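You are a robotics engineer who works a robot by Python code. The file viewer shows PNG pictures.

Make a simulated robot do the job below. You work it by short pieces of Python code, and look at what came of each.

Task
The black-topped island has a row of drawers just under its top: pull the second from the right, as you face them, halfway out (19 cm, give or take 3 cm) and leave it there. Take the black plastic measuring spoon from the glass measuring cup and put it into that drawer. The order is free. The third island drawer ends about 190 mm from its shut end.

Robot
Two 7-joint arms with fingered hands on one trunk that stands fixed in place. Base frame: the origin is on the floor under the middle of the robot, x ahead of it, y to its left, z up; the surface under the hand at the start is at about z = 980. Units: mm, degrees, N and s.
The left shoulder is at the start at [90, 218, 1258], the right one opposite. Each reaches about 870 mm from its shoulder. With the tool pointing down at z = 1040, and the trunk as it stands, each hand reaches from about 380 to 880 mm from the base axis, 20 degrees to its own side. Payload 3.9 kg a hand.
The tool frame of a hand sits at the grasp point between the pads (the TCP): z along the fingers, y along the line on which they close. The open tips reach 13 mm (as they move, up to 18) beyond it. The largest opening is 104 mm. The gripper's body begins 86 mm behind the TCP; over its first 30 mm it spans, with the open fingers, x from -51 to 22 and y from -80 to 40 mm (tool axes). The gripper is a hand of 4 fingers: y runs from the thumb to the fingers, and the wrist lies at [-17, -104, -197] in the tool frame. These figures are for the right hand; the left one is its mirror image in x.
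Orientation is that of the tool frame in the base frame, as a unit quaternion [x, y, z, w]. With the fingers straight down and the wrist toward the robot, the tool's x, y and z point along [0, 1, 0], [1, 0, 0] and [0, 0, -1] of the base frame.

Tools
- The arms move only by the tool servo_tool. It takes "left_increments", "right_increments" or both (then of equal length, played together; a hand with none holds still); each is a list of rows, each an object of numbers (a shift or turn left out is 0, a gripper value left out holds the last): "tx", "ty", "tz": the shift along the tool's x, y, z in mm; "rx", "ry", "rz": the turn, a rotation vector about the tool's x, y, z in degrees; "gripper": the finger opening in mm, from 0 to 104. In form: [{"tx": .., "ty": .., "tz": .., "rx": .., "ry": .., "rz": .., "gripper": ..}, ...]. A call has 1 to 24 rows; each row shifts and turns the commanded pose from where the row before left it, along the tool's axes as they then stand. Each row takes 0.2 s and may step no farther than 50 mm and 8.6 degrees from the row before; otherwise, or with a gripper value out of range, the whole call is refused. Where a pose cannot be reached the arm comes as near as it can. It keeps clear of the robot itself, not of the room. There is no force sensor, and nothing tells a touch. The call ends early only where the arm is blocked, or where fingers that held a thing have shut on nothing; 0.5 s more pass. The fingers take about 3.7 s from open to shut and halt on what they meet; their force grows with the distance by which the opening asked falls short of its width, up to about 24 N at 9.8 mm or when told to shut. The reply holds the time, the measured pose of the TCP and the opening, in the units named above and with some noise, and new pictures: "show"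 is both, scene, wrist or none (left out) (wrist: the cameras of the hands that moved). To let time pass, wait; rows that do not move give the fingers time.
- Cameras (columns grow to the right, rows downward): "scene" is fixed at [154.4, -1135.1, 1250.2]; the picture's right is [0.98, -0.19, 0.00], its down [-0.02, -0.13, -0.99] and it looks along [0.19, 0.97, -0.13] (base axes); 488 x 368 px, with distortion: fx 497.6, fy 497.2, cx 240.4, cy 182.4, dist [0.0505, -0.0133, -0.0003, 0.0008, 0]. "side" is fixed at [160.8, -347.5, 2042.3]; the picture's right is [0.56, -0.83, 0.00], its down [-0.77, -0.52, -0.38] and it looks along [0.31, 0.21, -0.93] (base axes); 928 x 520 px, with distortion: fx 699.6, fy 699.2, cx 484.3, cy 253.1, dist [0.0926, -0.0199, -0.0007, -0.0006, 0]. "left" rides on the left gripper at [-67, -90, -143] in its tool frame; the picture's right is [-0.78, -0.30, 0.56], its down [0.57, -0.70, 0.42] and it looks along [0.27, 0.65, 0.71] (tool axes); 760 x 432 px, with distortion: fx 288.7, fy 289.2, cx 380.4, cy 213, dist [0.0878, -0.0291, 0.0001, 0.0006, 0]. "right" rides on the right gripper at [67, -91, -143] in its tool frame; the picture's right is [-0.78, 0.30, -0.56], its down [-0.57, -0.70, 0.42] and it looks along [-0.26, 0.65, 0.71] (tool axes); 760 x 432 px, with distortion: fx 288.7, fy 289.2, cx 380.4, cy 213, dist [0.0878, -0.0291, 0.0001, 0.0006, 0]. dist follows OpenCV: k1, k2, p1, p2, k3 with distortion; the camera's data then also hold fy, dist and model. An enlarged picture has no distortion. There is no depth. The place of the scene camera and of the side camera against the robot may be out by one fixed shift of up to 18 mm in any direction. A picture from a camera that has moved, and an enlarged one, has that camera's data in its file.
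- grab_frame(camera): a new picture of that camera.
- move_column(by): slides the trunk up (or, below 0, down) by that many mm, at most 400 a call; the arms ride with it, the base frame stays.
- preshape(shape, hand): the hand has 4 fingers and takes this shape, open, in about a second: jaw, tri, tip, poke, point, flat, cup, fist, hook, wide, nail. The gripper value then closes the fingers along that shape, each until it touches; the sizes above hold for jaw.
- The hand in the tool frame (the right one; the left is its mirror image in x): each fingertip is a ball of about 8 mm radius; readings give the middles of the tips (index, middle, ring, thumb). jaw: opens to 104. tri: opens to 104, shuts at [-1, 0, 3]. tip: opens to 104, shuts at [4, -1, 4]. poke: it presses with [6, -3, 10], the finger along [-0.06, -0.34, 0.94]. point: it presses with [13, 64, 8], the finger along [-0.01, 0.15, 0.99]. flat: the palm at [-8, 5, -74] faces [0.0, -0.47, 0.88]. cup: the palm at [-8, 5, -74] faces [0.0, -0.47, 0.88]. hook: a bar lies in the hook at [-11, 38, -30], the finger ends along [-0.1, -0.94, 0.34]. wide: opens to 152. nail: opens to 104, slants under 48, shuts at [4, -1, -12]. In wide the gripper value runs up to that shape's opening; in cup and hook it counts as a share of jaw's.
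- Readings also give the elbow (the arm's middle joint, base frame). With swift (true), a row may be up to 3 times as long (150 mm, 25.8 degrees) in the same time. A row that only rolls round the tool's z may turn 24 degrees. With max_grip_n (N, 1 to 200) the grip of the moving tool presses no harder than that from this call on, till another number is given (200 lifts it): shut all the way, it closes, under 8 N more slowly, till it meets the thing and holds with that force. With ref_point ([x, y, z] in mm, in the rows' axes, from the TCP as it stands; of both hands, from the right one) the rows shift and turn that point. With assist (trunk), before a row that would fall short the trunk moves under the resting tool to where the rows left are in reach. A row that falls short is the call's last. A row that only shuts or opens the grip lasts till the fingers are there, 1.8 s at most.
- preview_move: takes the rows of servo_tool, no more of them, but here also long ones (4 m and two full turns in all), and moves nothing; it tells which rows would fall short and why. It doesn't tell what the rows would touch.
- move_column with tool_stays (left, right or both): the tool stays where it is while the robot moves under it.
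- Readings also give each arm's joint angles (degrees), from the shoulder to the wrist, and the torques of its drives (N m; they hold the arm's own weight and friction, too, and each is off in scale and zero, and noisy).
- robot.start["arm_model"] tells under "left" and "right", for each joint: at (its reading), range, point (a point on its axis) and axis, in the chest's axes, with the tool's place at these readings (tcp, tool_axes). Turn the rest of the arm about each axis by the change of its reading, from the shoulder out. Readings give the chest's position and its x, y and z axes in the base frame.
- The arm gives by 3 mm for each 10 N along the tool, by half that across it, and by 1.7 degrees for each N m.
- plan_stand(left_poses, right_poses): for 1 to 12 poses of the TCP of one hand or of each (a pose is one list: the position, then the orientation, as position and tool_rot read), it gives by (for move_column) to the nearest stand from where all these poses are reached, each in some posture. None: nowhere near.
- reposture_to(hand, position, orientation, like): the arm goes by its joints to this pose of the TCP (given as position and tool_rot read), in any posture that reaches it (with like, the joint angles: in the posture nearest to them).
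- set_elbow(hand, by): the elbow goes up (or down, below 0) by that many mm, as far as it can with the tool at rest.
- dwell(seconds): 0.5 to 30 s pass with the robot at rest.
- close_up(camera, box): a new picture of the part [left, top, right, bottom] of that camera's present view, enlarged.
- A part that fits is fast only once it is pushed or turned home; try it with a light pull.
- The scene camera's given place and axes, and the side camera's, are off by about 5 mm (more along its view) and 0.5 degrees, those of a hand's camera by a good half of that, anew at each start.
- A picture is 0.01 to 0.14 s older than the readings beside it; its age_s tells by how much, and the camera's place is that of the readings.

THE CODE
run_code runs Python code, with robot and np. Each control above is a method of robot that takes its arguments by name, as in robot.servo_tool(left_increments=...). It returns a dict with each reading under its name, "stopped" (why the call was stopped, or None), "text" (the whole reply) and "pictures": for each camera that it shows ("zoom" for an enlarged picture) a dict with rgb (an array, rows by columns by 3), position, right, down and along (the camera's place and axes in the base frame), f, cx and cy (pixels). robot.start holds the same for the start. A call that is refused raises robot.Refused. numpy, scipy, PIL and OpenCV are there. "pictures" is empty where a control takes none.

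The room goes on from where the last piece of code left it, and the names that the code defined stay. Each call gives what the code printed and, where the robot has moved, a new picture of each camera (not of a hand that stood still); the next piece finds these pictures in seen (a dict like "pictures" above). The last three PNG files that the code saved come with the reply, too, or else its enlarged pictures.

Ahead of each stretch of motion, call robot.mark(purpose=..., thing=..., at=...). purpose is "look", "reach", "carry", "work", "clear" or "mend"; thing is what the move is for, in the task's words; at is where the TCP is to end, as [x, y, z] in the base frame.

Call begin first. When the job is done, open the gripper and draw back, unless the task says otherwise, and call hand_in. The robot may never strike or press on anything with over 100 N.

Request:
begin()

```text
The code runs in /workdir/runs/start0.
t: 0.0
left_position: [529.6, 52.7, 1238.2]
left_tool_rot: [0.707, 0.707, 0.001, 0.0]
left_width: 103.6
left_shape: jaw
left_fingertips: [[-11.5, 59.9, 2.8], [10.0, 60.5, 4.3], [34.4, 60.3, -0.1], [-0.1, -60.6, 0.9]]
left_joint angles: [80.9, 54.9, -47.6, 122.3, 68.1, -102.2, 77.0]
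left_joint torques: [14.72, 4.49, 7.2, -1.83, -1.23, 0.21, 0.13]
left_elbow: [331.9, 375.1, 1288.2]
right_position: [434.4, -420.9, 1331.6]
right_tool_rot: [0.707, 0.707, 0.0, 0.0]
right_width: 103.6
right_shape: jaw
right_fingertips: [[11.5, 59.5, 2.4], [-11.6, 59.7, 4.4], [-35.6, 58.9, 0.5], [-0.8, -60.0, 1.1]]
right_joint angles: [21.4, 83.3, 34.0, 115.5, 88.9, -109.5, 27.6]
right_joint torques: [8.64, 12.49, 6.56, -0.98, -0.61, 0.52, -0.19]
right_elbow: [137.8, -508.2, 1241.1]
trunk travel left (down, up): [-694.0, 246.0]
chest position: [0.4, -0.2, 1242.1]
chest axes: [[1.0, -0.0002, -0.0002], [0.0002, 1.0, 0.0001], [0.0002, -0.0001, 1.0]]
at 0 s; pictures: scene, right, left, side
```

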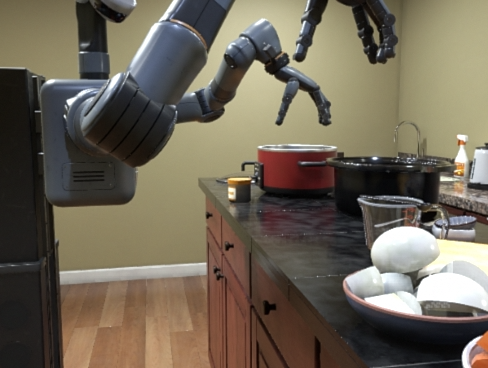

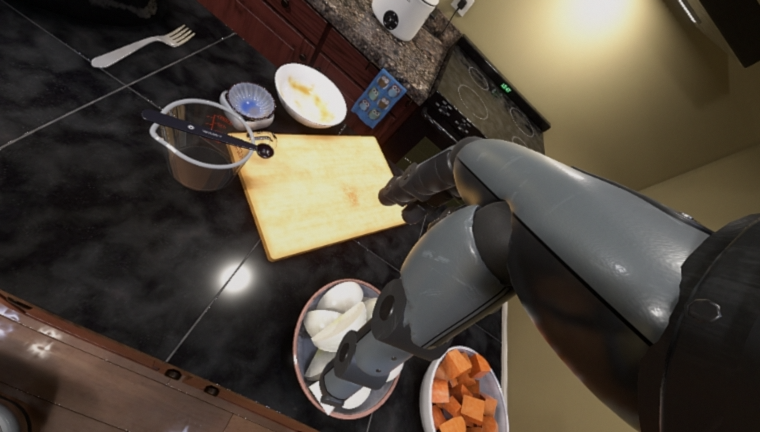

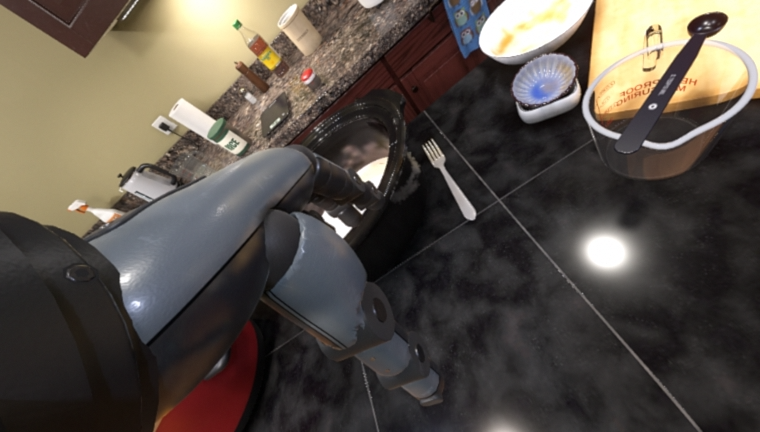

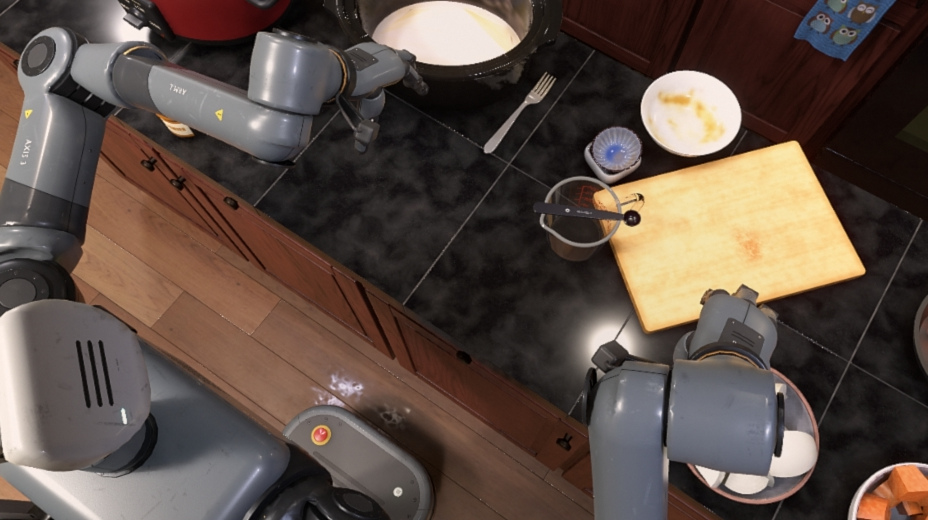

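```python
import json
print(robot.start.keys())
print(robot.start['text'])
print(json.dumps(robot.start['arm_model'],default=str))
for k,v in robot.start['pictures'].items():
    print(k,{a:b for a,b in v.items() if a!='rgb'})
from PIL import Image
def save(p,name):
    Image.fromarray(np.asarray(p['rgb']).astype(np.uint8)).save(name)
r=robot.close_up(camera='scene',box=[170,160,400,368]); z1=r['pictures']['zoom']; save(z1,'z1.png')
r=robot.close_up(camera='side',box=[350,260,700,520]); z2=r['pictures']['zoom']; save(z2,'z2.png')
r=robot.close_up(camera='side',box=[500,150,680,280]); z3=r['pictures']['zoom']; save(z3,'z3.png')
print(r['text'])
print({a:b for a,b in z3.items() if a!='rgb'}, z3['rgb'].shape)
```

```text
dict_keys(['stopped', 'text', 't', 'left_position', 'left_tool_rot', 'left_width', 'left_shape', 'left_fingertips', 'left_joint angles', 'left_joint torques', 'left_elbow', 'right_position', 'right_tool_rot', 'right_width', 'right_shape', 'right_fingertips', 'right_joint angles', 'right_joint torques', 'right_elbow', 'trunk travel left (down, up)', 'chest position', 'chest axes', 'pictures', 'arm_model'])
t: 0.0
left_position: [529.6, 52.7, 1238.2]
left_tool_rot: [0.707, 0.707, 0.001, 0.0]
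left_width: 103.6
left_shape: jaw
left_fingertips: [[-11.5, 59.9, 2.8], [10.0, 60.5, 4.3], [34.4, 60.3, -0.1], [-0.1, -60.6, 0.9]]
left_joint angles: [80.9, 54.9, -47.6, 122.3, 68.1, -102.2, 77.0]
left_joint torques: [14.72, 4.49, 7.2, -1.83, -1.23, 0.21, 0.13]
left_elbow: [331.9, 375.1, 1288.2]
right_position: [434.4, -420.9, 1331.6]
right_tool_rot: [0.707, 0.707, 0.0, 0.0]
right_width: 103.6
right_shape: jaw
right_fingertips: [[11.5, 59.5, 2.4], [-11.6, 59.7, 4.4], [-35.6, 58.9, 0.5], [-0.8, -60.0, 1.1]]
right_joint angles: [21.4, 83.3, 34.0, 115.5, 88.9, -109.5, 27.6]
right_joint torques: [8.64, 12.49, 6.56, -0.98, -0.61, 0.52, -0.19]
right_elbow: [137.8, -508.2, 1241.1]
trunk travel left (down, up): [-694.0, 246.0]
chest position: [0.4, -0.2, 1242.1]
chest axes: [[1.0, -0.0002, -0.0002], [0.0002, 1.0, 0.0001], [0.0002, -0.0001, 1.0]]
{"left": {"at": [80.94, 54.88, -47.64, 122.26, 68.08, -102.16, 76.96], "range": [[-66.0, 170.0], [-23.0, 147.0], [-147.0, 147.0], [2.0, 144.0], [-164.0, 164.0], [-115.0, 115.0], [-172.0, 172.0]], "point": [[69.8, 153.7, 0.1], [90.1, 218.1, 16.6], [157.9, 271.9, 21.9], [332.5, 375.7, 46.2], [366.4, 275.8, 86.9], [425.8, 69.1, 192.8], [458.9, 69.1, 148.9]], "axis": [[0.0001, -0.9554, -0.2954], [0.1573, -0.2917, 0.9435], [-0.7815, -0.6209, -0.0617], [0.2906, -0.2747, -0.9166], [-0.0497, 0.9523, -0.3012], [-0.778, -0.2261, -0.5862], [-0.6018, 0.0, 0.7986]], "slides": [false, false, false, false, false, false, false], "tcp": [530.3, 52.2, -3.8], "tool_axes": [[-0.0004, 1.0, -0.0003], [1.0, 0.0004, 0.0], [0.0, -0.0003, -1.0]]}, "right": {"at": [21.38, 83.32, 33.96, 115.53, 88.92, -109.55, 27.64], "range": [[-66.0, 170.0], [-23.0, 147.0], [-147.0, 147.0], [2.0, 144.0], [-164.0, 164.0], [-115.0, 115.0], [-172.0, 172.0]], "point": [[69.8, -153.4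, 0.1], [77.3, -222.5, 1.5], [90.1, -307.9, -6.3], [137.4, -506.9, -0.3], [199.6, -485.5, 91.6], [330.2, -438.7, 287.2], [363.3, -438.7, 243.3]], "axis": [[-0.0001, -0.9553, 0.2956], [-0.9311, -0.1078, -0.3484], [0.1475, -0.985, -0.0895], [-0.7968, -0.172, 0.5793], [0.4652, 0.4373, 0.7697], [0.3705, -0.8858, 0.2793], [0.602, 0.0, -0.7985]], "slides": [false, false, false, false, false, false, false], "tcp": [434.7, -421.9, 90.7], "tool_axes": [[-0.0001, 1.0, 0.0], [1.0, 0.0001, 0.0002], [0.0002, 0.0, -1.0]]}}
scene {'position': array([  154.4, -1135.1,  1250.2]), 'right': array([ 0.9823, -0.1871,  0.    ]), 'down': array([-0.0243, -0.1273, -0.9916]), 'along': array([ 0.1855,  0.9741, -0.1296]), 'f': 497.6, 'cx': 240.4, 'cy': 182.4, 'fy': 497.2, 'dist': array([ 0.0505, -0.0133, -0.0003,  0.0008,  0.    ]), 'model': 'radial', 'age_s': 0.097}
right {'position': array([ 346.6, -354.4, 1473.3]), 'right': array([ 0.2963, -0.7747,  0.5587]), 'down': array([-0.6998, -0.5742, -0.4249]), 'along': array([ 0.65  , -0.2652, -0.7123]), 'f': 288.7, 'cx': 380.4, 'cy': 213.0, 'fy': 289.2, 'dist': array([ 0.0878, -0.0291,  0.0001,  0.0006,  0.    ]), 'model': 'radial', 'age_s': 0.033}
left {'position': array([ 441.4,  -15.3, 1381.4]), 'right': array([-0.2942, -0.7764, -0.5574]), 'down': array([-0.7023,  0.5711, -0.4249]), 'along': array([ 0.6482,  0.2665, -0.7134]), 'f': 288.7, 'cx': 380.4, 'cy': 213.0, 'fy': 289.2, 'dist': array([ 0.0878, -0.0291,  0.0001,  0.0006,  0.    ]), 'model': 'radial', 'age_s': 0.025}
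side {'position': array([ 160.8, -347.5, 2042.3]), 'right': array([ 0.5607, -0.828 ,  0.    ]), 'down': array([-0.7672, -0.5195, -0.3762]), 'along': array([ 0.3115,  0.211 , -0.9265]), 'f': 699.6, 'cx': 484.3, 'cy': 253.1, 'fy': 699.2, 'dist': array([ 0.0926, -0.0199, -0.0007, -0.0006,  0.    ]), 'model': 'radial', 'age_s': 0.065}
3.99 times; it has an f, cx and cy of its own
{'position': array([ 160.8, -347.5, 2042.3]), 'right': array([ 0.5607, -0.828 ,  0.    ]), 'down': array([-0.7672, -0.5195, -0.3762]), 'along': array([ 0.3115,  0.211 , -0.9265]), 'f': 2794.2, 'cx': 44.2, 'cy': 410.9, 'age_s': 0.065} (518, 928, 3)
at 0 s; pictures: z1.png, z2.png, z3.png
```

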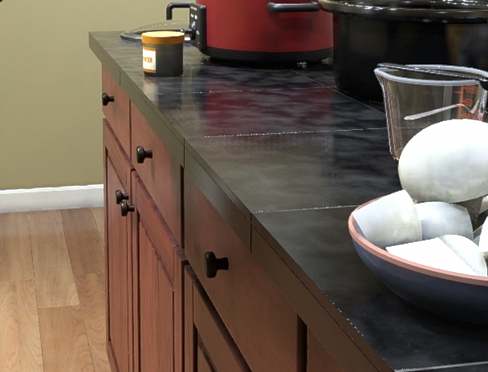

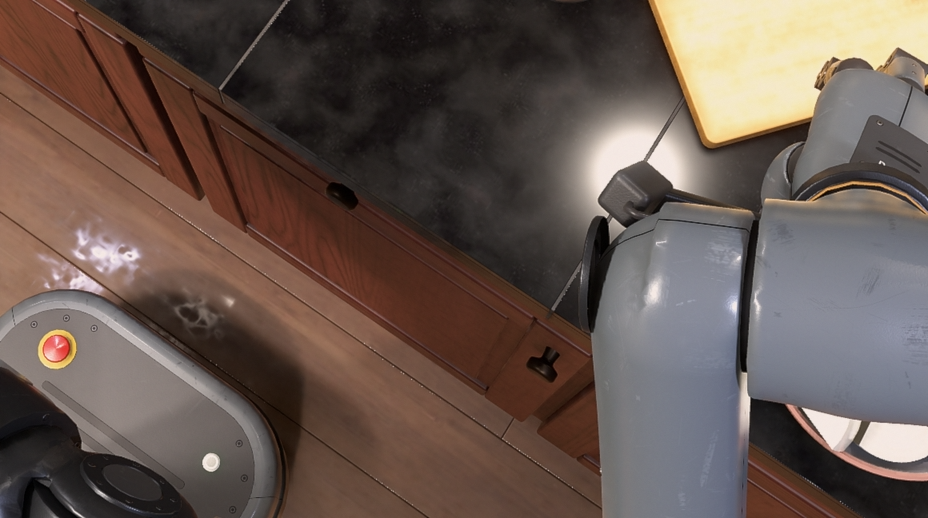

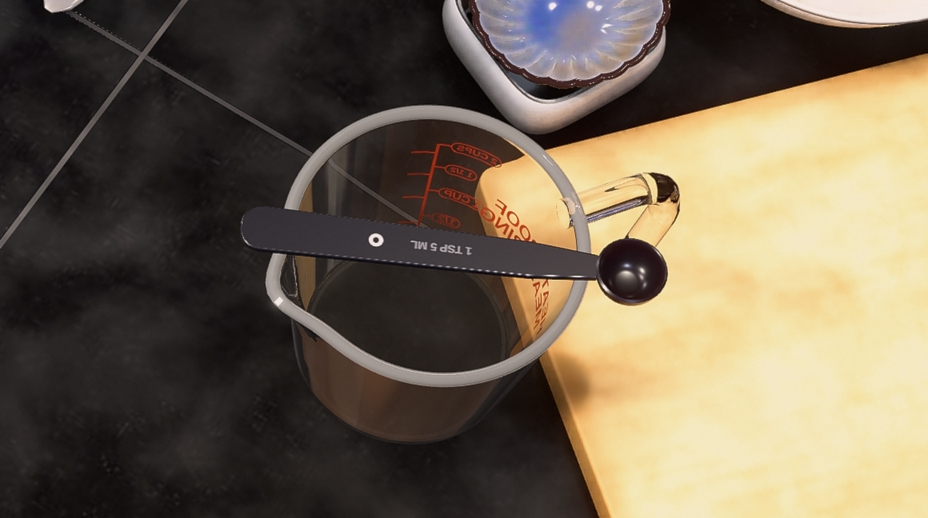

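```python
import cv2
from scipy.spatial.transform import Rotation as Rot, Slerp
np.set_printoptions(precision=1,suppress=True)
def ray(p,u,v):
    fx=p['f']; fy=p.get('fy',fx)
    if 'dist' in p and p['dist'] is not None:
        K=np.array([[fx,0,p['cx']],[0,fy,p['cy']],[0,0,1.]])
        x,y=cv2.undistortPoints(np.array([[[u,v]]],float),K,np.array(p['dist'],float))[0,0]
    else:
        x=(u-p['cx'])/fx; y=(v-p['cy'])/fy
    d=np.array(p['along'])+x*np.array(p['right'])+y*np.array(p['down'])
    return np.array(p['position'],float),d/np.linalg.norm(d)
def onplane(p,u,v,val,ax=2):
    o,d=ray(p,u,v); return o+d*(val-o[ax])/d[ax]
def tri(*obs):
    A=np.zeros((3,3));b=np.zeros(3);rs=[]
    for p,u,v in obs:
        o,d=ray(p,u,v);M=np.eye(3)-np.outer(d,d);A+=M;b+=M@o;rs.append((o,M))
    X=np.linalg.solve(A,b)
    return X,[round(float(np.linalg.norm(M@(X-o))),1) for o,M in rs]
def proj(p,X):
    X=np.atleast_2d(X)-np.array(p['position'])
    c=np.stack([X@p['right'],X@p['down'],X@p['along']],1)
    fx=p['f']; fy=p.get('fy',fx)
    K=np.array([[fx,0,p['cx']],[0,fy,p['cy']],[0,0,1.]])
    dist=np.array(p['dist'],float) if 'dist' in p else np.zeros(5)
    return cv2.projectPoints(c.astype(float),np.zeros(3),np.zeros(3),K,dist)[0][:,0]
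def zoom(cam,box,name=None):
    z=robot.close_up(camera=cam,box=[int(b) for b in box])['pictures']['zoom']
    if name: save(z,name)
    return z
S=robot.start['pictures']
print('knob3',tri((z1,210,264),(z2,342,196)))
print('knob2',tri((z1,140,154),(S['side'],231,203)))
for uv in [(222,90),(552,312)]: print('edge',onplane(z2,*uv,980))
for uv in [(89,32),(185,138),(252,213),(395,370)]: print('edge scene',onplane(z1,*uv,980))
for uv in [(505,310),(505,360),(167,361)]: print('right cam',onplane(S['right'],*uv,980))
zr1=zoom('right',[0,270,330,432],'a.png')
zs1=zoom('scene',[240,280,310,335],'b.png')
zs2=zoom('side',[420,320,620,480],'c.png')
```

```text
knob3 (array([ 387.2, -157.9,  854.4]), [7.4, 7.4])
knob2 (array([388.9, 372.4, 849.7]), [9.1, 9.1])
edge [373.5 -50.  980. ]
edge [ 372. -356.  980.]
edge scene [ 385.6 1088.7  980. ]
edge scene [387.9 -48.7 980. ]
edge scene [ 387.6 -350.7  980. ]
edge scene [ 389.  -654.8  980. ]
right cam [ 783.5 -979.   980. ]
right cam [ 654.3 -979.4  980. ]
right cam [ 383.9 -354.   980. ]
at 0 s; pictures: a.png, b.png, c.png
```

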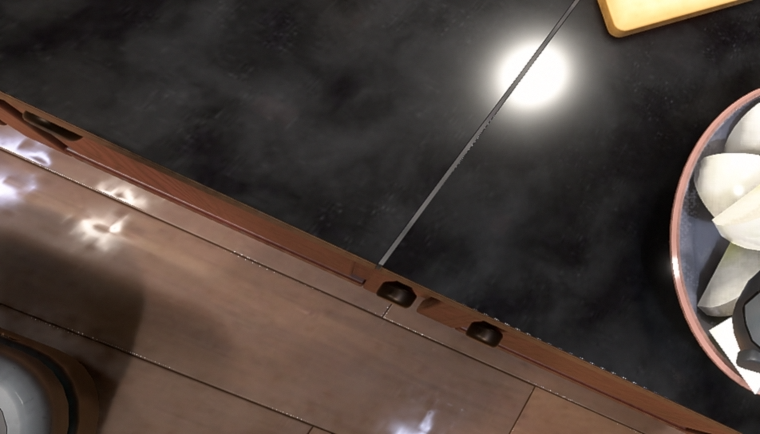

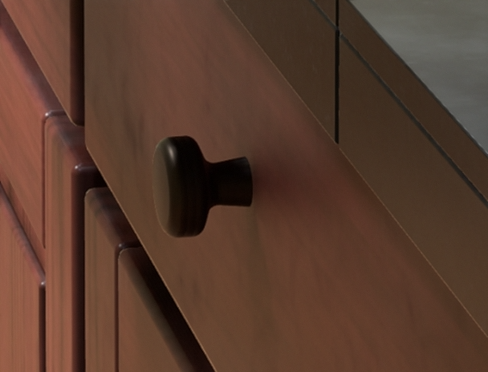

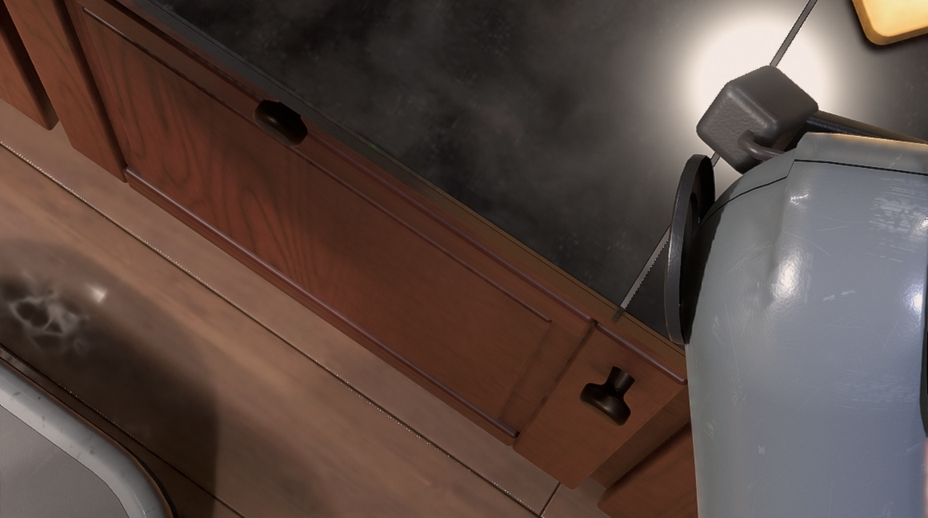

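```python
zl_sp=zoom('left',[560,0,760,190],'a.png')
zr_sp=zoom('right',[130,85,300,200],'b.png')
zc_sp=zoom('scene',[345,180,455,260],'c.png')
for z in (zl_sp,zr_sp,zc_sp,zs1,zs2): print({a:b for a,b in z.items() if a!='rgb'}, z['rgb'].shape)
```

```text
{'position': array([ 441.4,  -15.3, 1381.4]), 'right': array([-0.3, -0.8, -0.6]), 'down': array([-0.7,  0.6, -0.4]), 'along': array([ 0.6,  0.3, -0.7]), 'f': 695.5, 'cx': -130.0, 'cy': 486.2, 'age_s': 0.025} (434, 760, 3)
{'position': array([ 346.6, -354.4, 1473.3]), 'right': array([ 0.3, -0.8,  0.6]), 'down': array([-0.7, -0.6, -0.4]), 'along': array([ 0.7, -0.3, -0.7]), 'f': 1111.9, 'cx': 993.1, 'cy': 482.0, 'age_s': 0.033} (434, 760, 3)
{'position': array([  154.4, -1135.1,  1250.2]), 'right': array([ 1. , -0.2,  0. ]), 'down': array([-0. , -0.1, -1. ]), 'along': array([ 0.2,  1. , -0.1]), 'f': 2240.4, 'cx': -469.1, 'cy': 17.2, 'age_s': 0.097} (372, 488, 3)
{'position': array([  154.4, -1135.1,  1250.2]), 'right': array([ 1. , -0.2,  0. ]), 'down': array([-0. , -0.1, -1. ]), 'along': array([ 0.2,  1. , -0.1]), 'f': 3391.6, 'cx': 9.0, 'cy': -664.1, 'age_s': 0.097} (372, 488, 3)
{'position': array([ 160.8, -347.5, 2042.3]), 'right': array([ 0.6, -0.8,  0. ]), 'down': array([-0.8, -0.5, -0.4]), 'along': array([ 0.3,  0.2, -0.9]), 'f': 2290.8, 'cx': 347.6, 'cy': -218.5, 'age_s': 0.065} (518, 928, 3)
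at 0 s; pictures: a.png, b.png, c.png
```

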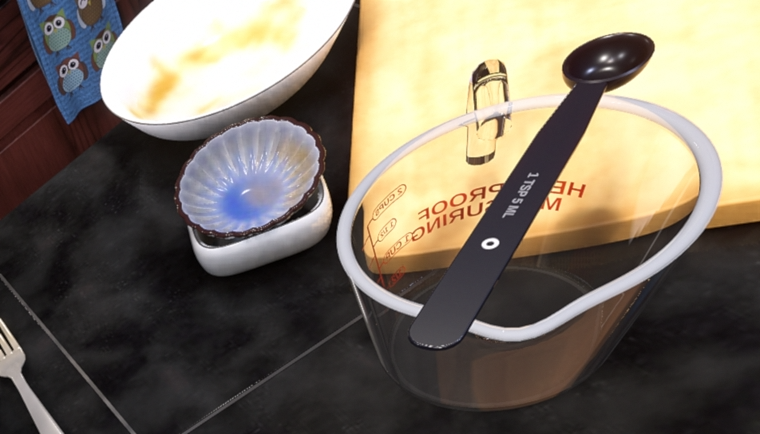

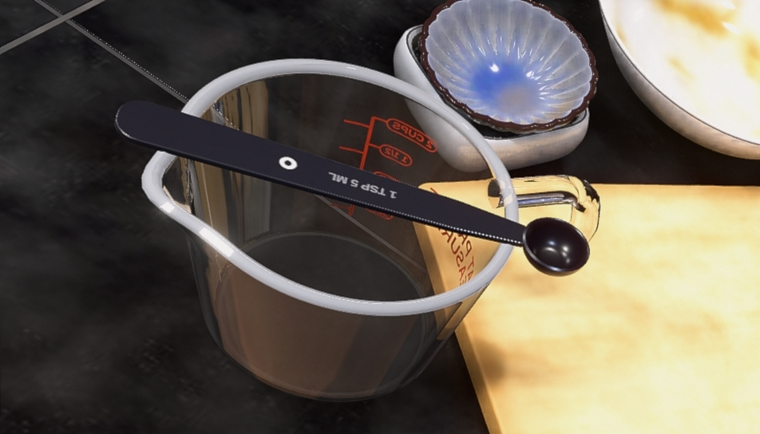

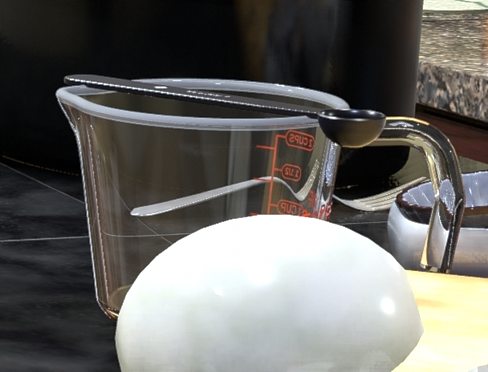

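```python
pts={
'dot':{'l':(zl_sp,490,243.5),'r':(zr_sp,288,163),'s':(z3,376,240),'c':(zc_sp,161,88)},
'bowl':{'l':(zl_sp,608.5,58),'r':(zr_sp,556,245),'s':(z3,632,271),'c':(zc_sp,352,115)},
'end':{'l':(zl_sp,432,349),'r':(zr_sp,116,118),'s':(z3,241,227),'c':(zc_sp,70,76)},
}
for n,d in pts.items():
    X,e=tri(d['l'],d['r']); print(n,'lr',X,e)
    print('   sc',tri(d['s'],d['c']),' all',tri(*d.values()))
    for k in 'sc':
        o,dd=ray(*d[k]); M=np.eye(3)-np.outer(dd,dd); print('   off',k,M@(X-o))
zl_t=zoom('left',[400,100,600,260],'a.png')
zr_t=zoom('right',[0,20,200,170],'b.png')
zs_t=zoom('side',[370,60,580,320],'c.png')
```

```text
dot lr [ 620.7 -192.3 1081.2] [0.8, 0.8]
   sc (array([ 618.8, -196.4, 1083.6]), [6.9, 6.9])  all (array([ 620.1, -193.6, 1082.1]), [1.9, 1.1, 6.9, 7.4])
   off s [6.3 1.  3.1]
   off c [-6.2  2.4 -4.1]
bowl lr [ 664.7 -278.8 1079.7] [1.0, 1.0]
   sc (array([ 661.7, -284. , 1084.5]), [7.1, 7.1])  all (array([ 663.7, -280.3, 1081.7]), [2.9, 1.2, 6.9, 8.3])
   off s [6.  1.8 3.2]
   off c [-6.2  2.5 -6.5]
end lr [ 595.5 -147.6 1080.3] [1.0, 1.0]
   sc (array([ 595.1, -150.6, 1082.9]), [7.0, 7.0])  all (array([ 595.5, -148.6, 1081.5]), [2.1, 0.6, 6.4, 7.8])
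   off s [5.4 0.  2.4]
   off c [-7.   2.5 -4.3]
at 0 s; pictures: a.png, b.png, c.png
```

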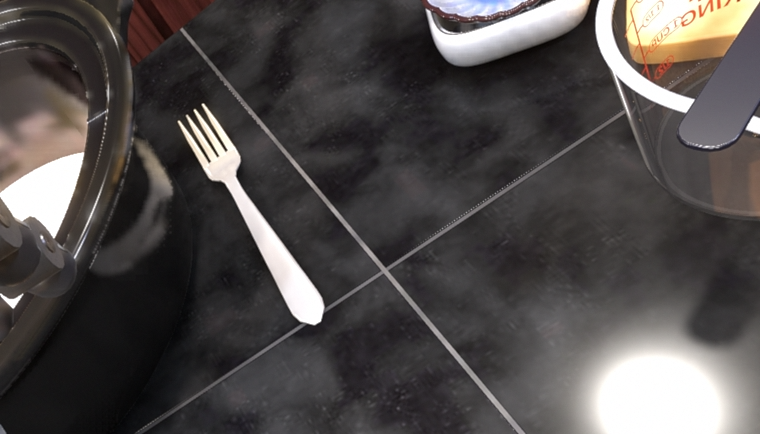

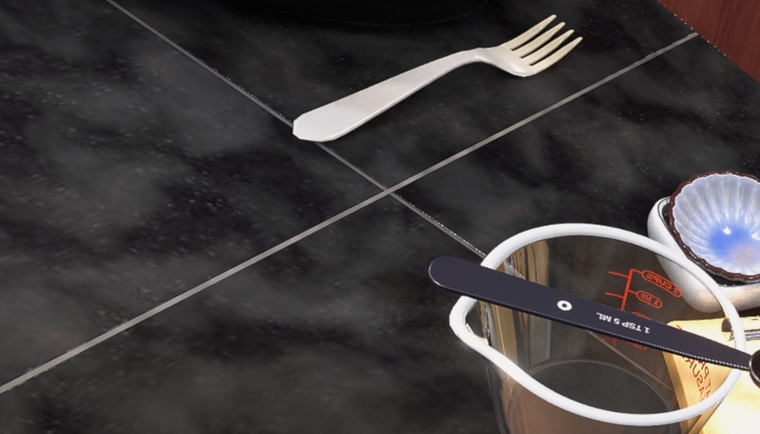

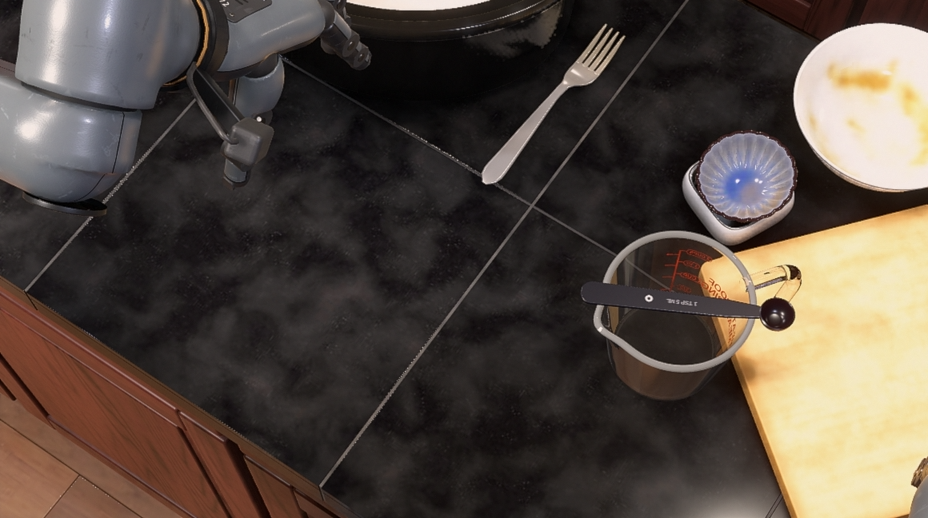

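```python
from scipy.optimize import least_squares
pts['cross']={'l':(zl_t,385,270),'r':(zr_t,389,191),'s':(zs_t,531.5,205.5)}
pts['fork']={'l':(zl_t,314,323),'r':(zr_t,293,131),'s':(zs_t,485,183)}
pts['far']={'l':(zl_t,182,31),'r':(zr_t,696,34)}
pts['e354']={'r':(zr1,381,264),'s':(zs2,622,308),'c':(z1,252,213)}
pts['e50']={'s':(zs_t,321,486),'c':(z1,185,138)}
def corr(p,dl):
    q=dict(p); R=Rot.from_rotvec(np.radians(dl[3:])).as_matrix()
    q['position']=np.array(p['position'])+dl[:3]
    for k in ('right','down','along'): q[k]=R@np.array(p[k])
    return q
cams='lrsc'; names=list(pts)
def res(x):
    D={c:x[6*i:6*i+6].copy() for i,c in enumerate(cams)}
    sh=x[24:27]; out=[sh/9]
    for c in cams:
        s=(2.7,0.27) if c in 'lr' else (5,0.5)
        out+= [D[c][:3]/s[0]*1.5,D[c][3:]/s[1]*1.5]
    for c in 'sc': D[c][:3]=D[c][:3]+sh
    P=x[27:].reshape(-1,3)
    for X,n in zip(P,names):
        for c,(p,u,v) in pts[n].items():
            o,d=ray(corr(p,D[c]),u,v); out.append(np.cross(d,X-o)/0.5)
    zs=[P[names.index(n)][2] for n in ('cross','far','e354','e50')]
    out.append((np.array(zs)-np.mean(zs))/0.3)
    return np.concatenate(out)
x0=np.concatenate([np.zeros(27)]+[tri(*pts[n].values())[0] for n in names])
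sol=least_squares(res,x0); x=sol.x
DC={c:x[6*i:6*i+6].copy() for i,c in enumerate(cams)}
for c in 'sc': DC[c][:3]+=x[24:27]
np.set_printoptions(precision=2)
print(sol.cost,DC,x[24:27])
for n,X in zip(names,x[27:].reshape(-1,3)): print(n,X)
CS=lambda p:corr(p,DC['s']); CC=lambda p:corr(p,DC['c'])
print('knob head centre',tri((CC(zs1),180,186.5),(CS(zs2),282,121)))
print('stem base',onplane(CC(zs1),245,181,-158,1),'top',onplane(CC(zs1),180,136,-158,1),'bot',onplane(CC(zs1),182,237,-158,1),'face',onplane(CC(zs1),160,187,-158,1),'headback',onplane(CC(zs1),205,184,-158,1))
print('stem',onplane(CC(zs1),218,162,-158,1),onplane(CC(zs1),218,205,-158,1))
zc2=zoom('scene',[200,220,380,368],'a.png')
zc3=zoom('scene',[0,0,260,368],'b.png')
```

```text
16.351310221845143 {'l': array([-0.06,  0.55,  0.64, -0.09, -0.13, -0.2 ]), 'r': array([-0.04, -0.73, -0.3 , -0.04,  0.09,  0.07]), 's': array([ 2.27,  2.93, -7.42, -0.12, -0.42,  0.02]), 'c': array([  3.25,   6.73, -10.7 ,   0.31,   0.08,   0.32])} [ 2.58  4.52 -8.48]
dot [ 620.45 -193.27 1080.75]
bowl [ 663.69 -279.78 1080.8 ]
end [ 595.92 -148.33 1079.95]
cross [688.68 -47.93 977.6 ]
fork [682.56  -1.72 981.95]
far [972.55 -47.26 977.38]
e354 [ 382.44 -354.59  977.55]
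e50 [382.88 -48.61 977.41]
knob head centre (array([ 390.09, -156.65,  851.79]), [0.7, 0.7])
stem base [ 409.48 -158.    852.52] top [ 388.95 -158.    868.29] bot [ 389.71 -158.    836.11] face [ 382.75 -158.    852.56] headback [ 396.87 -158.    852.48]
stem [ 400.93 -158.    859.19] [ 401.   -158.    845.48]
at 0 s; pictures: a.png, b.png
```

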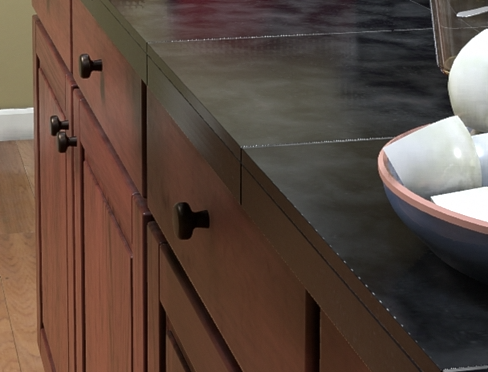

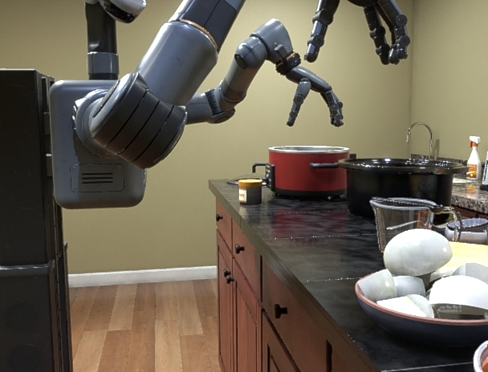

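```python
np.set_printoptions(precision=1)
c2=CC(zc2)
print('front far bottom',onplane(c2,147,207,409.5,0),'near edge',onplane(c2,306,300,409.5,0),onplane(c2,306,360,409.5,0),'next',onplane(c2,320,340,409.5,0))
print('counter bottom',onplane(c2,241,204,382.6,0))
c3=CC(zc3)
for y in (-150,0,150): print(y,'trunk',onplane(c3,146,200,y,1),onplane(c3,130,207,y,1),onplane(c3,56,200,y,1),'column',onplane(c3,67,260,y,1))
sd=CS(S['side'])
print('trunk front side',onplane(sd,200,378,1300),onplane(sd,290,445,1250))
AM=robot.start['arm_model']
def fk(q,hand='right',chest=np.array([0.4,-0.2,1242.1])):
    m=AM[hand]; R=np.eye(3); t=np.zeros(3); P=[]
    for i in range(7):
        p=np.array(m['point'][i]); a=np.array(m['axis'][i]); a=a/np.linalg.norm(a)
        P.append(R@p+t+chest)
        Ri=Rot.from_rotvec(a*np.radians(q[i]-m['at'][i])).as_matrix()
        t=R@(p-Ri@p)+t; R=R@Ri
    return R@np.array(m['tcp'])+t+chest, R@np.array(m['tool_axes']).T, np.array(P)
def ik(p,R,q0,hand='right',chest=np.array([0.4,-0.2,1242.1]),w=0.02):
    rg=np.array(AM[hand]['range'])
    def f(q):
        t,Rq,_=fk(q,hand,chest)
        return np.concatenate([t-p,np.degrees(Rot.from_matrix(Rq@R.T).as_rotvec())*5,w*(q-q0)])
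    s=least_squares(f,np.clip(q0,rg[:,0]+1.1,rg[:,1]-1.1),bounds=(rg[:,0]+1,rg[:,1]-1))
    return s.x,np.linalg.norm(s.fun[:6])
def frame(z,y):
    z=np.array(z,float);z/=np.linalg.norm(z);y=np.array(y,float);y-=z*(y@z);y/=np.linalg.norm(y)
    return np.stack([np.cross(y,z),y,z],1)
q0=np.array(robot.start['right_joint angles'])
print(fk(q0))
for roll in (-90,-60,-30,0,30,60,90):
    a=np.radians(roll); R=frame([1,0,0],[0,np.cos(a),np.sin(a)])
    q=q0
    for xx in (396,206,165):
        q,e=ik(np.array([xx,-157,852]),R,q); P=fk(q)[2]
        print(roll,xx,q,round(e,1),'elbow',P[3],'w',P[5])
```

```text
front far bottom [409.5  84.9 772.9] near edge [ 409.5 -406.8  894.1] [ 409.5 -408.8  855.2] next [ 409.5 -433.7  880.5]
counter bottom [ 382.6 -351.4  938.3]
-150 trunk [ 133.5 -150.  1089.7] [ 103.3 -150.  1077.1] [ -29.8 -150.  1094.7] column [ -15.6 -150.   979.7]
0 trunk [ 129.8    0.  1066.7] [  94.9    0.  1052.2] [ -58.6    0.  1072.5] column [-42.2   0.  939.8]
150 trunk [ 126.1  150.  1043.7] [  86.6  150.  1027.3] [ -87.3  150.  1050.3] column [-68.8 150.  900. ]
trunk front side [ 133.4  -13.1 1300. ] [ 130.6 -119.7 1250. ]
(array([ 435.2, -422.2, 1333.2]), array([[-0.,  1.,  0.],
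       [ 1.,  0.,  0.],
       [ 0.,  0., -1.]]), array([[  70.2, -153.6, 1242.2],
       [  77.7, -222.7, 1243.6],
       [  90.5, -308.1, 1235.8],
       [ 137.9, -507.1, 1241.7],
       [ 200. , -485.8, 1333.7],
       [ 330.4, -439.2, 1529.5],
       [ 363.6, -439.1, 1485.6]]))
-90 396 [-59.7 -22.  -32.8 123.3 -23.4 -23.6 169.9] 0.1 elbow [-119.5  -72.  1070.3] w [ 199.5 -140.3  956.5]
-90 206 [-65.   41.1 -40.3 143.  108.5  37.8  77.6] 2.8 elbow [-185.4 -354.9 1153.4] w [   8.8 -139.3  953.2]
-90 165 [-65.   48.2 -48.1 142.4  97.4  45.1  88.4] 0.0 elbow [-174.9 -381.6 1170.1] w [ -31.5 -140.2  956.5]
-60 396 [ -2.   66.2 -69.4 122.4 -56.3 -42.1 -41. ] 0.0 elbow [  72.5 -476.5 1099.9] w [ 199.5 -194.7  950.9]
-60 206 [-18.   71.6 -84.2 125.  -87.5 -57.6 -27.6] 0.0 elbow [   7.2 -485.3 1131.7] w [   9.5 -194.7  950.9]
-60 165 [-21.3  71.1 -87.3 122.9 -93.3 -61.3 -25.6] 0.0 elbow [  -6.5 -482.8 1133.9] w [ -31.5 -194.7  950.9]
-30 396 [-39.4  33.9 -31.6 121.1 -13.8   2.7 -94.9] 0.0 elbow [-101.6 -356.2 1043.6] w [ 199.5 -239.1  918.8]
-30 206 [ -65.    52.   -40.3  133.7   32.    24.4 -152.5] 0.0 elbow [-164.  -399.2 1177.6] w [   9.5 -239.1  918.7]
-30 165 [ -65.    58.7  -46.3  132.9   37.4   33.3 -159.4] 0.0 elbow [-148.9 -421.6 1194.3] w [ -31.5 -239.1  918.8]
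0 396 [-34.2  39.9 -35.3 115.   10.4  26.1 -90. ] 0.0 elbow [ -74.9 -384.6 1045. ] w [ 199.5 -261.5  868.8]
0 206 [ -60.4   46.   -39.3  117.7    4.2   46.9 -101.5] 0.0 elbow [-164.4 -381.5 1145.2] w [   9.5 -261.5  868.8]
0 165 [ -64.4   46.8  -40.7  115.6    2.9   52.3 -104. ] 0.0 elbow [-173.8 -379.5 1163.4] w [ -31.5 -261.5  868.8]
30 396 [-29.1  36.1 -38.9 103.7  15.1  49.3 -70.6] 0.0 elbow [ -55.6 -370.5 1023.1] w [ 199.5 -255.9  814.3]
30 206 [-51.1  42.8 -44.9 106.    7.7  68.5 -79.7] 0.0 elbow [-142.7 -376.9 1103.3] w [   9.5 -255.9  814.3]
30 165 [-54.5  43.5 -46.5 104.    6.   73.5 -81.8] 0.0 elbow [-153.5 -375.6 1117.6] w [ -31.5 -255.9  814.3]
60 396 [-26.3  26.4 -39.5  93.4  18.9  66.5 -50.2] 0.0 elbow [ -45.9 -328.2  995.5] w [ 199.5 -223.8  770. ]
60 206 [-46.6  32.9 -46.3  95.5  10.6  85.4 -56.1] 0.0 elbow [-137.2 -338.3 1064.7] w [   9.5 -223.8  769.9]
60 165 [-49.8  33.6 -47.9  93.4   8.7  90.5 -57.6] 0.0 elbow [-149.1 -337.4 1077.5] w [ -31.5 -223.8  769.9]
90 396 [-25.7  15.5 -38.   87.4  24.9  76.3 -29.7] 0.0 elbow [ -42.7 -276.6  978.1] w [ 199.5 -173.8  747.6]
90 206 [-45.9  22.1 -45.6  89.7  16.6  95.2 -31.3] 0.0 elbow [-138.3 -288.7 1042.2] w [   9.5 -173.8  747.5]
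90 165 [-49.   22.9 -47.1  87.6  14.9 100.4 -31.7] 0.0 elbow [-150.8 -288.5 1054.7] w [ -31.5 -173.8  747.5]
at 0 s; pictures: none, as the robot has not moved
```

```python
from scipy.special import comb
def bez(P,s):
    P=np.array(P,float);n=len(P)-1
    return sum(comb(n,i)*s**i*(1-s)**(n-i)*P[i] for i in range(n+1))
def ease(n,a=0.2):
    t=(np.arange(n)+0.5)/n; v=np.minimum(1,np.minimum(t,1-t)/a+0.08); return np.cumsum(v)/v.sum()
def slerp(Ra,Rb,s):
    return Ra@Rot.from_rotvec(Rot.from_matrix(Ra.T@Rb).as_rotvec()*s).as_matrix()
def rows_of(p0,R0,poses,grip=None):
    rows=[];p=np.array(p0,float);R=R0
    for i,(pn,Rn) in enumerate(poses):
        t=R.T@(pn-p); r=np.degrees(Rot.from_matrix(R.T@Rn).as_rotvec())
        row=dict(tx=t[0],ty=t[1],tz=t[2],rx=r[0],ry=r[1],rz=r[2]); row={k:round(float(v),3) for k,v in row.items()}
        if grip is not None and grip[i] is not None: row['gripper']=round(float(grip[i]),1)
        rows.append(row);p=pn;R=Rn
    return rows
def pose(r,h='right'):
    return np.array(r[h+'_position'],float),Rot.from_quat(r[h+'_tool_rot']).as_matrix()
def lim(rows):
    return max(np.linalg.norm([r['tx'],r['ty'],r['tz']]) for r in rows),max(np.linalg.norm([r['rx'],r['ry'],r['rz']]) for r in rows)
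def sim(poses,q,chest=np.array([0.4,-0.2,1242.1]),step=2):
    for i,(p,R) in enumerate(poses):
        q,e=ik(p,R,q,chest=chest); P=fk(q,chest=chest)[2]
        if i%step==step-1 or i==len(poses)-1: print(i,p,q,round(e,1),'el',P[3],'w',P[5])
    return q
last=robot.start
p0,R0=pose(last)
for roll in (0,25):
    a=np.radians(roll); R1=frame([1,0,0],[0,np.cos(a),np.sin(a)])
    ss=ease(20)
    poses=[(bez([p0,[310,-430,1180],[250,-330,880],[340,-157,852]],s),slerp(R0,R1,s)) for s in ss]
    rows=rows_of(p0,R0,poses); print(lim(rows))
    sim(poses,q0)
    pv=robot.preview_move(right_increments=rows+[{'tz':56},{'tz':-95},{'tz':-95},{'tz':-40}]); print({k:v for k,v in pv.items() if k!='pictures'})
```

```text
(np.float64(40.41018442175191), np.float64(7.212259562716805))
1 [ 419.9 -421.5 1312.9] [  16.3   76.5   40.5  122.8   85.  -111.2   24.3] 0.0 el [ 134.5 -505.1 1205.4] w [ 306.8 -434.2 1504.9]
3 [ 386.4 -418.4 1260.7] [   5.7   60.2   50.9  139.1   77.4 -110.8   12.4] 0.0 el [ 110.3 -484.8 1121.6] w [ 252.  -423.7 1438.8]
5 [ 352.  -406.6 1190.9] [-65.   64.5  85.5 143.   98.9 -57.   -8.5] 48.0 el [-105.4 -464.2 1249.9] w [ 225.2 -454.7 1372.5]
7 [ 325.2 -386.  1117.7] [-65.   48.9  69.3 143.  110.7 -44.3 -50.6] 93.7 el [-153.5 -419.3 1203. ] w [ 184.4 -503.3 1258.3]
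9 [ 306.8 -357.2 1045.5] [ -65.    28.2   45.4  143.   125.   -37.8 -107.3] 93.6 el [-193.2 -332.6 1144.8] w [ 125.3 -474.2 1096.7]
11 [ 297.7 -320.6  978.6] [ -65.     9.6   26.5  143.   120.2  -42.2 -141. ] 58.5 el [-198.5 -238.9 1106.6] w [  98.6 -398.  1004.3]
13 [ 298.7 -276.3  921.5] [ -65.   -13.4   15.9  143.   103.3  -58.  -158.6] 13.8 el [-165.5 -124.8 1085.1] w [  90. -335.  963.]
15 [ 310.9 -225.   878.4] [ -59.7  -22.    12.3  137.8   93.7  -69.2 -171. ] 18.1 el [-129.7  -91.7 1065.4] w [ 112.6 -308.5  928.4]
17 [ 330.  -177.2  856.6] [ -55.9   -0.    -1.4  137.2   90.   -49.6 -171. ] 55.9 el [-158.8 -191.1 1054.1] w [ 159.1 -280.4  929.7]
19 [ 340. -157.  852.] [ -51.2   21.7  -13.3  137.6   90.1  -25.8 -171. ] 62.6 el [-152.9 -296.2 1060. ] w [ 171.7 -249.2  929.9]
{'stopped': None, 'text': 'right hand would fall short: row 5, 6, 7, 8, 9, 10, 11, 12, 13, 14, 15, 16, 17, 18, 19, 20, 21, 22, 23, 24 (row 5: joint 4 at its end (1 is at the shoulder); short by 18.0 mm and 3.0 degrees; another posture of the arm reaches the last pose; with assist the robot looks for a place from which the rows are in reach)\nright fingertips at the last pose, as now bent (base frame): [[170.0, -99.0, 841.0], [171.0, -98.0, 864.0], [167.0, -99.0, 888.0], [168.0, -218.0, 853.0]]', 'right hand would fall short': 'row 5, 6, 7, 8, 9, 10, 11, 12, 13, 14, 15, 16, 17, 18, 19, 20, 21, 22, 23, 24 (row 5: joint 4 at its end (1 is at the shoulder); short by 18.0 mm and 3.0 degrees; another posture of the arm reaches the last pose; with assist the robot looks for a place from which the rows are in reach)', 'right fingertips at the last pose, as now bent (base frame)': [[170.0, -99.0, 841.0], [171.0, -98.0, 864.0], [167.0, -99.0, 888.0], [168.0, -218.0, 853.0]]}
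(np.float64(40.41062435795814), np.float64(6.416465304199813))
1 [ 419.9 -421.5 1312.9] [  16.1   76.    40.9  123.    84.7 -111.1   25.1] 0.0 el [ 134.5 -504.8 1203.2] w [ 305.3 -435.3 1503.9]
3 [ 386.4 -418.4 1260.7] [   5.5   58.8   51.8  139.6   76.7 -110.2   15. ] 0.0 el [ 109.6 -481.8 1115.1] w [ 247.5 -427.3 1435.2]
5 [ 352.  -406.6 1190.9] [-65.   62.2  84.5 143.   99.5 -54.3  -4.8] 49.6 el [-113.6 -458.6 1243.5] w [ 217.7 -463.8 1364.4]
7 [ 325.2 -386.  1117.7] [-65.   44.7  67.1 143.  114.5 -40.8 -49. ] 90.7 el [-164.5 -403.9 1191.6] w [ 168.9 -508.3 1236.7]
9 [ 306.8 -357.2 1045.5] [ -65.    23.8   43.3  143.   130.3  -36.  -103.8] 81.4 el [-197.4 -312.3 1135.6] w [ 115.6 -462.3 1079.5]
11 [ 297.7 -320.6  978.6] [ -65.     3.    26.7  143.   124.5  -44.7 -131.9] 40.6 el [-194.2 -206.8 1098.9] w [  90.7 -386.9  997.6]
13 [ 298.7 -276.3  921.5] [ -65.   -15.6   17.7  140.4  114.   -59.5 -148.8] 0.0 el [-161.1 -115.8 1084.8] w [  84.  -330.   949.8]
15 [ 310.9 -225.   878.4] [ -58.1  -17.6   14.6  127.2  115.8  -69.2 -169. ] 0.0 el [-137.2 -113.4 1059.2] w [ 100.6 -299.8  878.1]
17 [ 330.  -177.2  856.6] [ -49.6  -22.    16.   122.6  107.5  -77.9 -171. ] 30.5 el [-101.5 -102.9 1034.2] w [ 138.9 -290.2  856.8]
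19 [ 340. -157.  852.] [ -46.9  -22.    15.   121.9  104.7  -79.1 -171. ] 45.1 el [ -92.2 -104.8 1026.6] w [ 158.5 -285.1  856.3]
{'stopped': None, 'text': 'right hand would fall short: row 5, 6, 7, 8, 9, 10, 11, 12, 13, 14, 15, 16, 17, 18, 19, 20, 21, 22, 23, 24 (row 5: joint 4 at its end (1 is at the shoulder); short by 19.0 mm and 3.0 degrees; another posture of the arm reaches the last pose; with assist the robot looks for a place from which the rows are in reach)\nright fingertips at the last pose, as now bent (base frame): [[170.0, -100.0, 866.0], [171.0, -108.0, 887.0], [167.0, -119.0, 909.0], [168.0, -212.0, 827.0]]', 'right hand would fall short': 'row 5, 6, 7, 8, 9, 10, 11, 12, 13, 14, 15, 16, 17, 18, 19, 20, 21, 22, 23, 24 (row 5: joint 4 at its end (1 is at the shoulder); short by 19.0 mm and 3.0 degrees; another posture of the arm reaches the last pose; with assist the robot looks for a place from which the rows are in reach)', 'right fingertips at the last pose, as now bent (base frame)': [[170.0, -100.0, 866.0], [171.0, -108.0, 887.0], [167.0, -119.0, 909.0], [168.0, -212.0, 827.0]]}
at 0 s; pictures: scene, side
```

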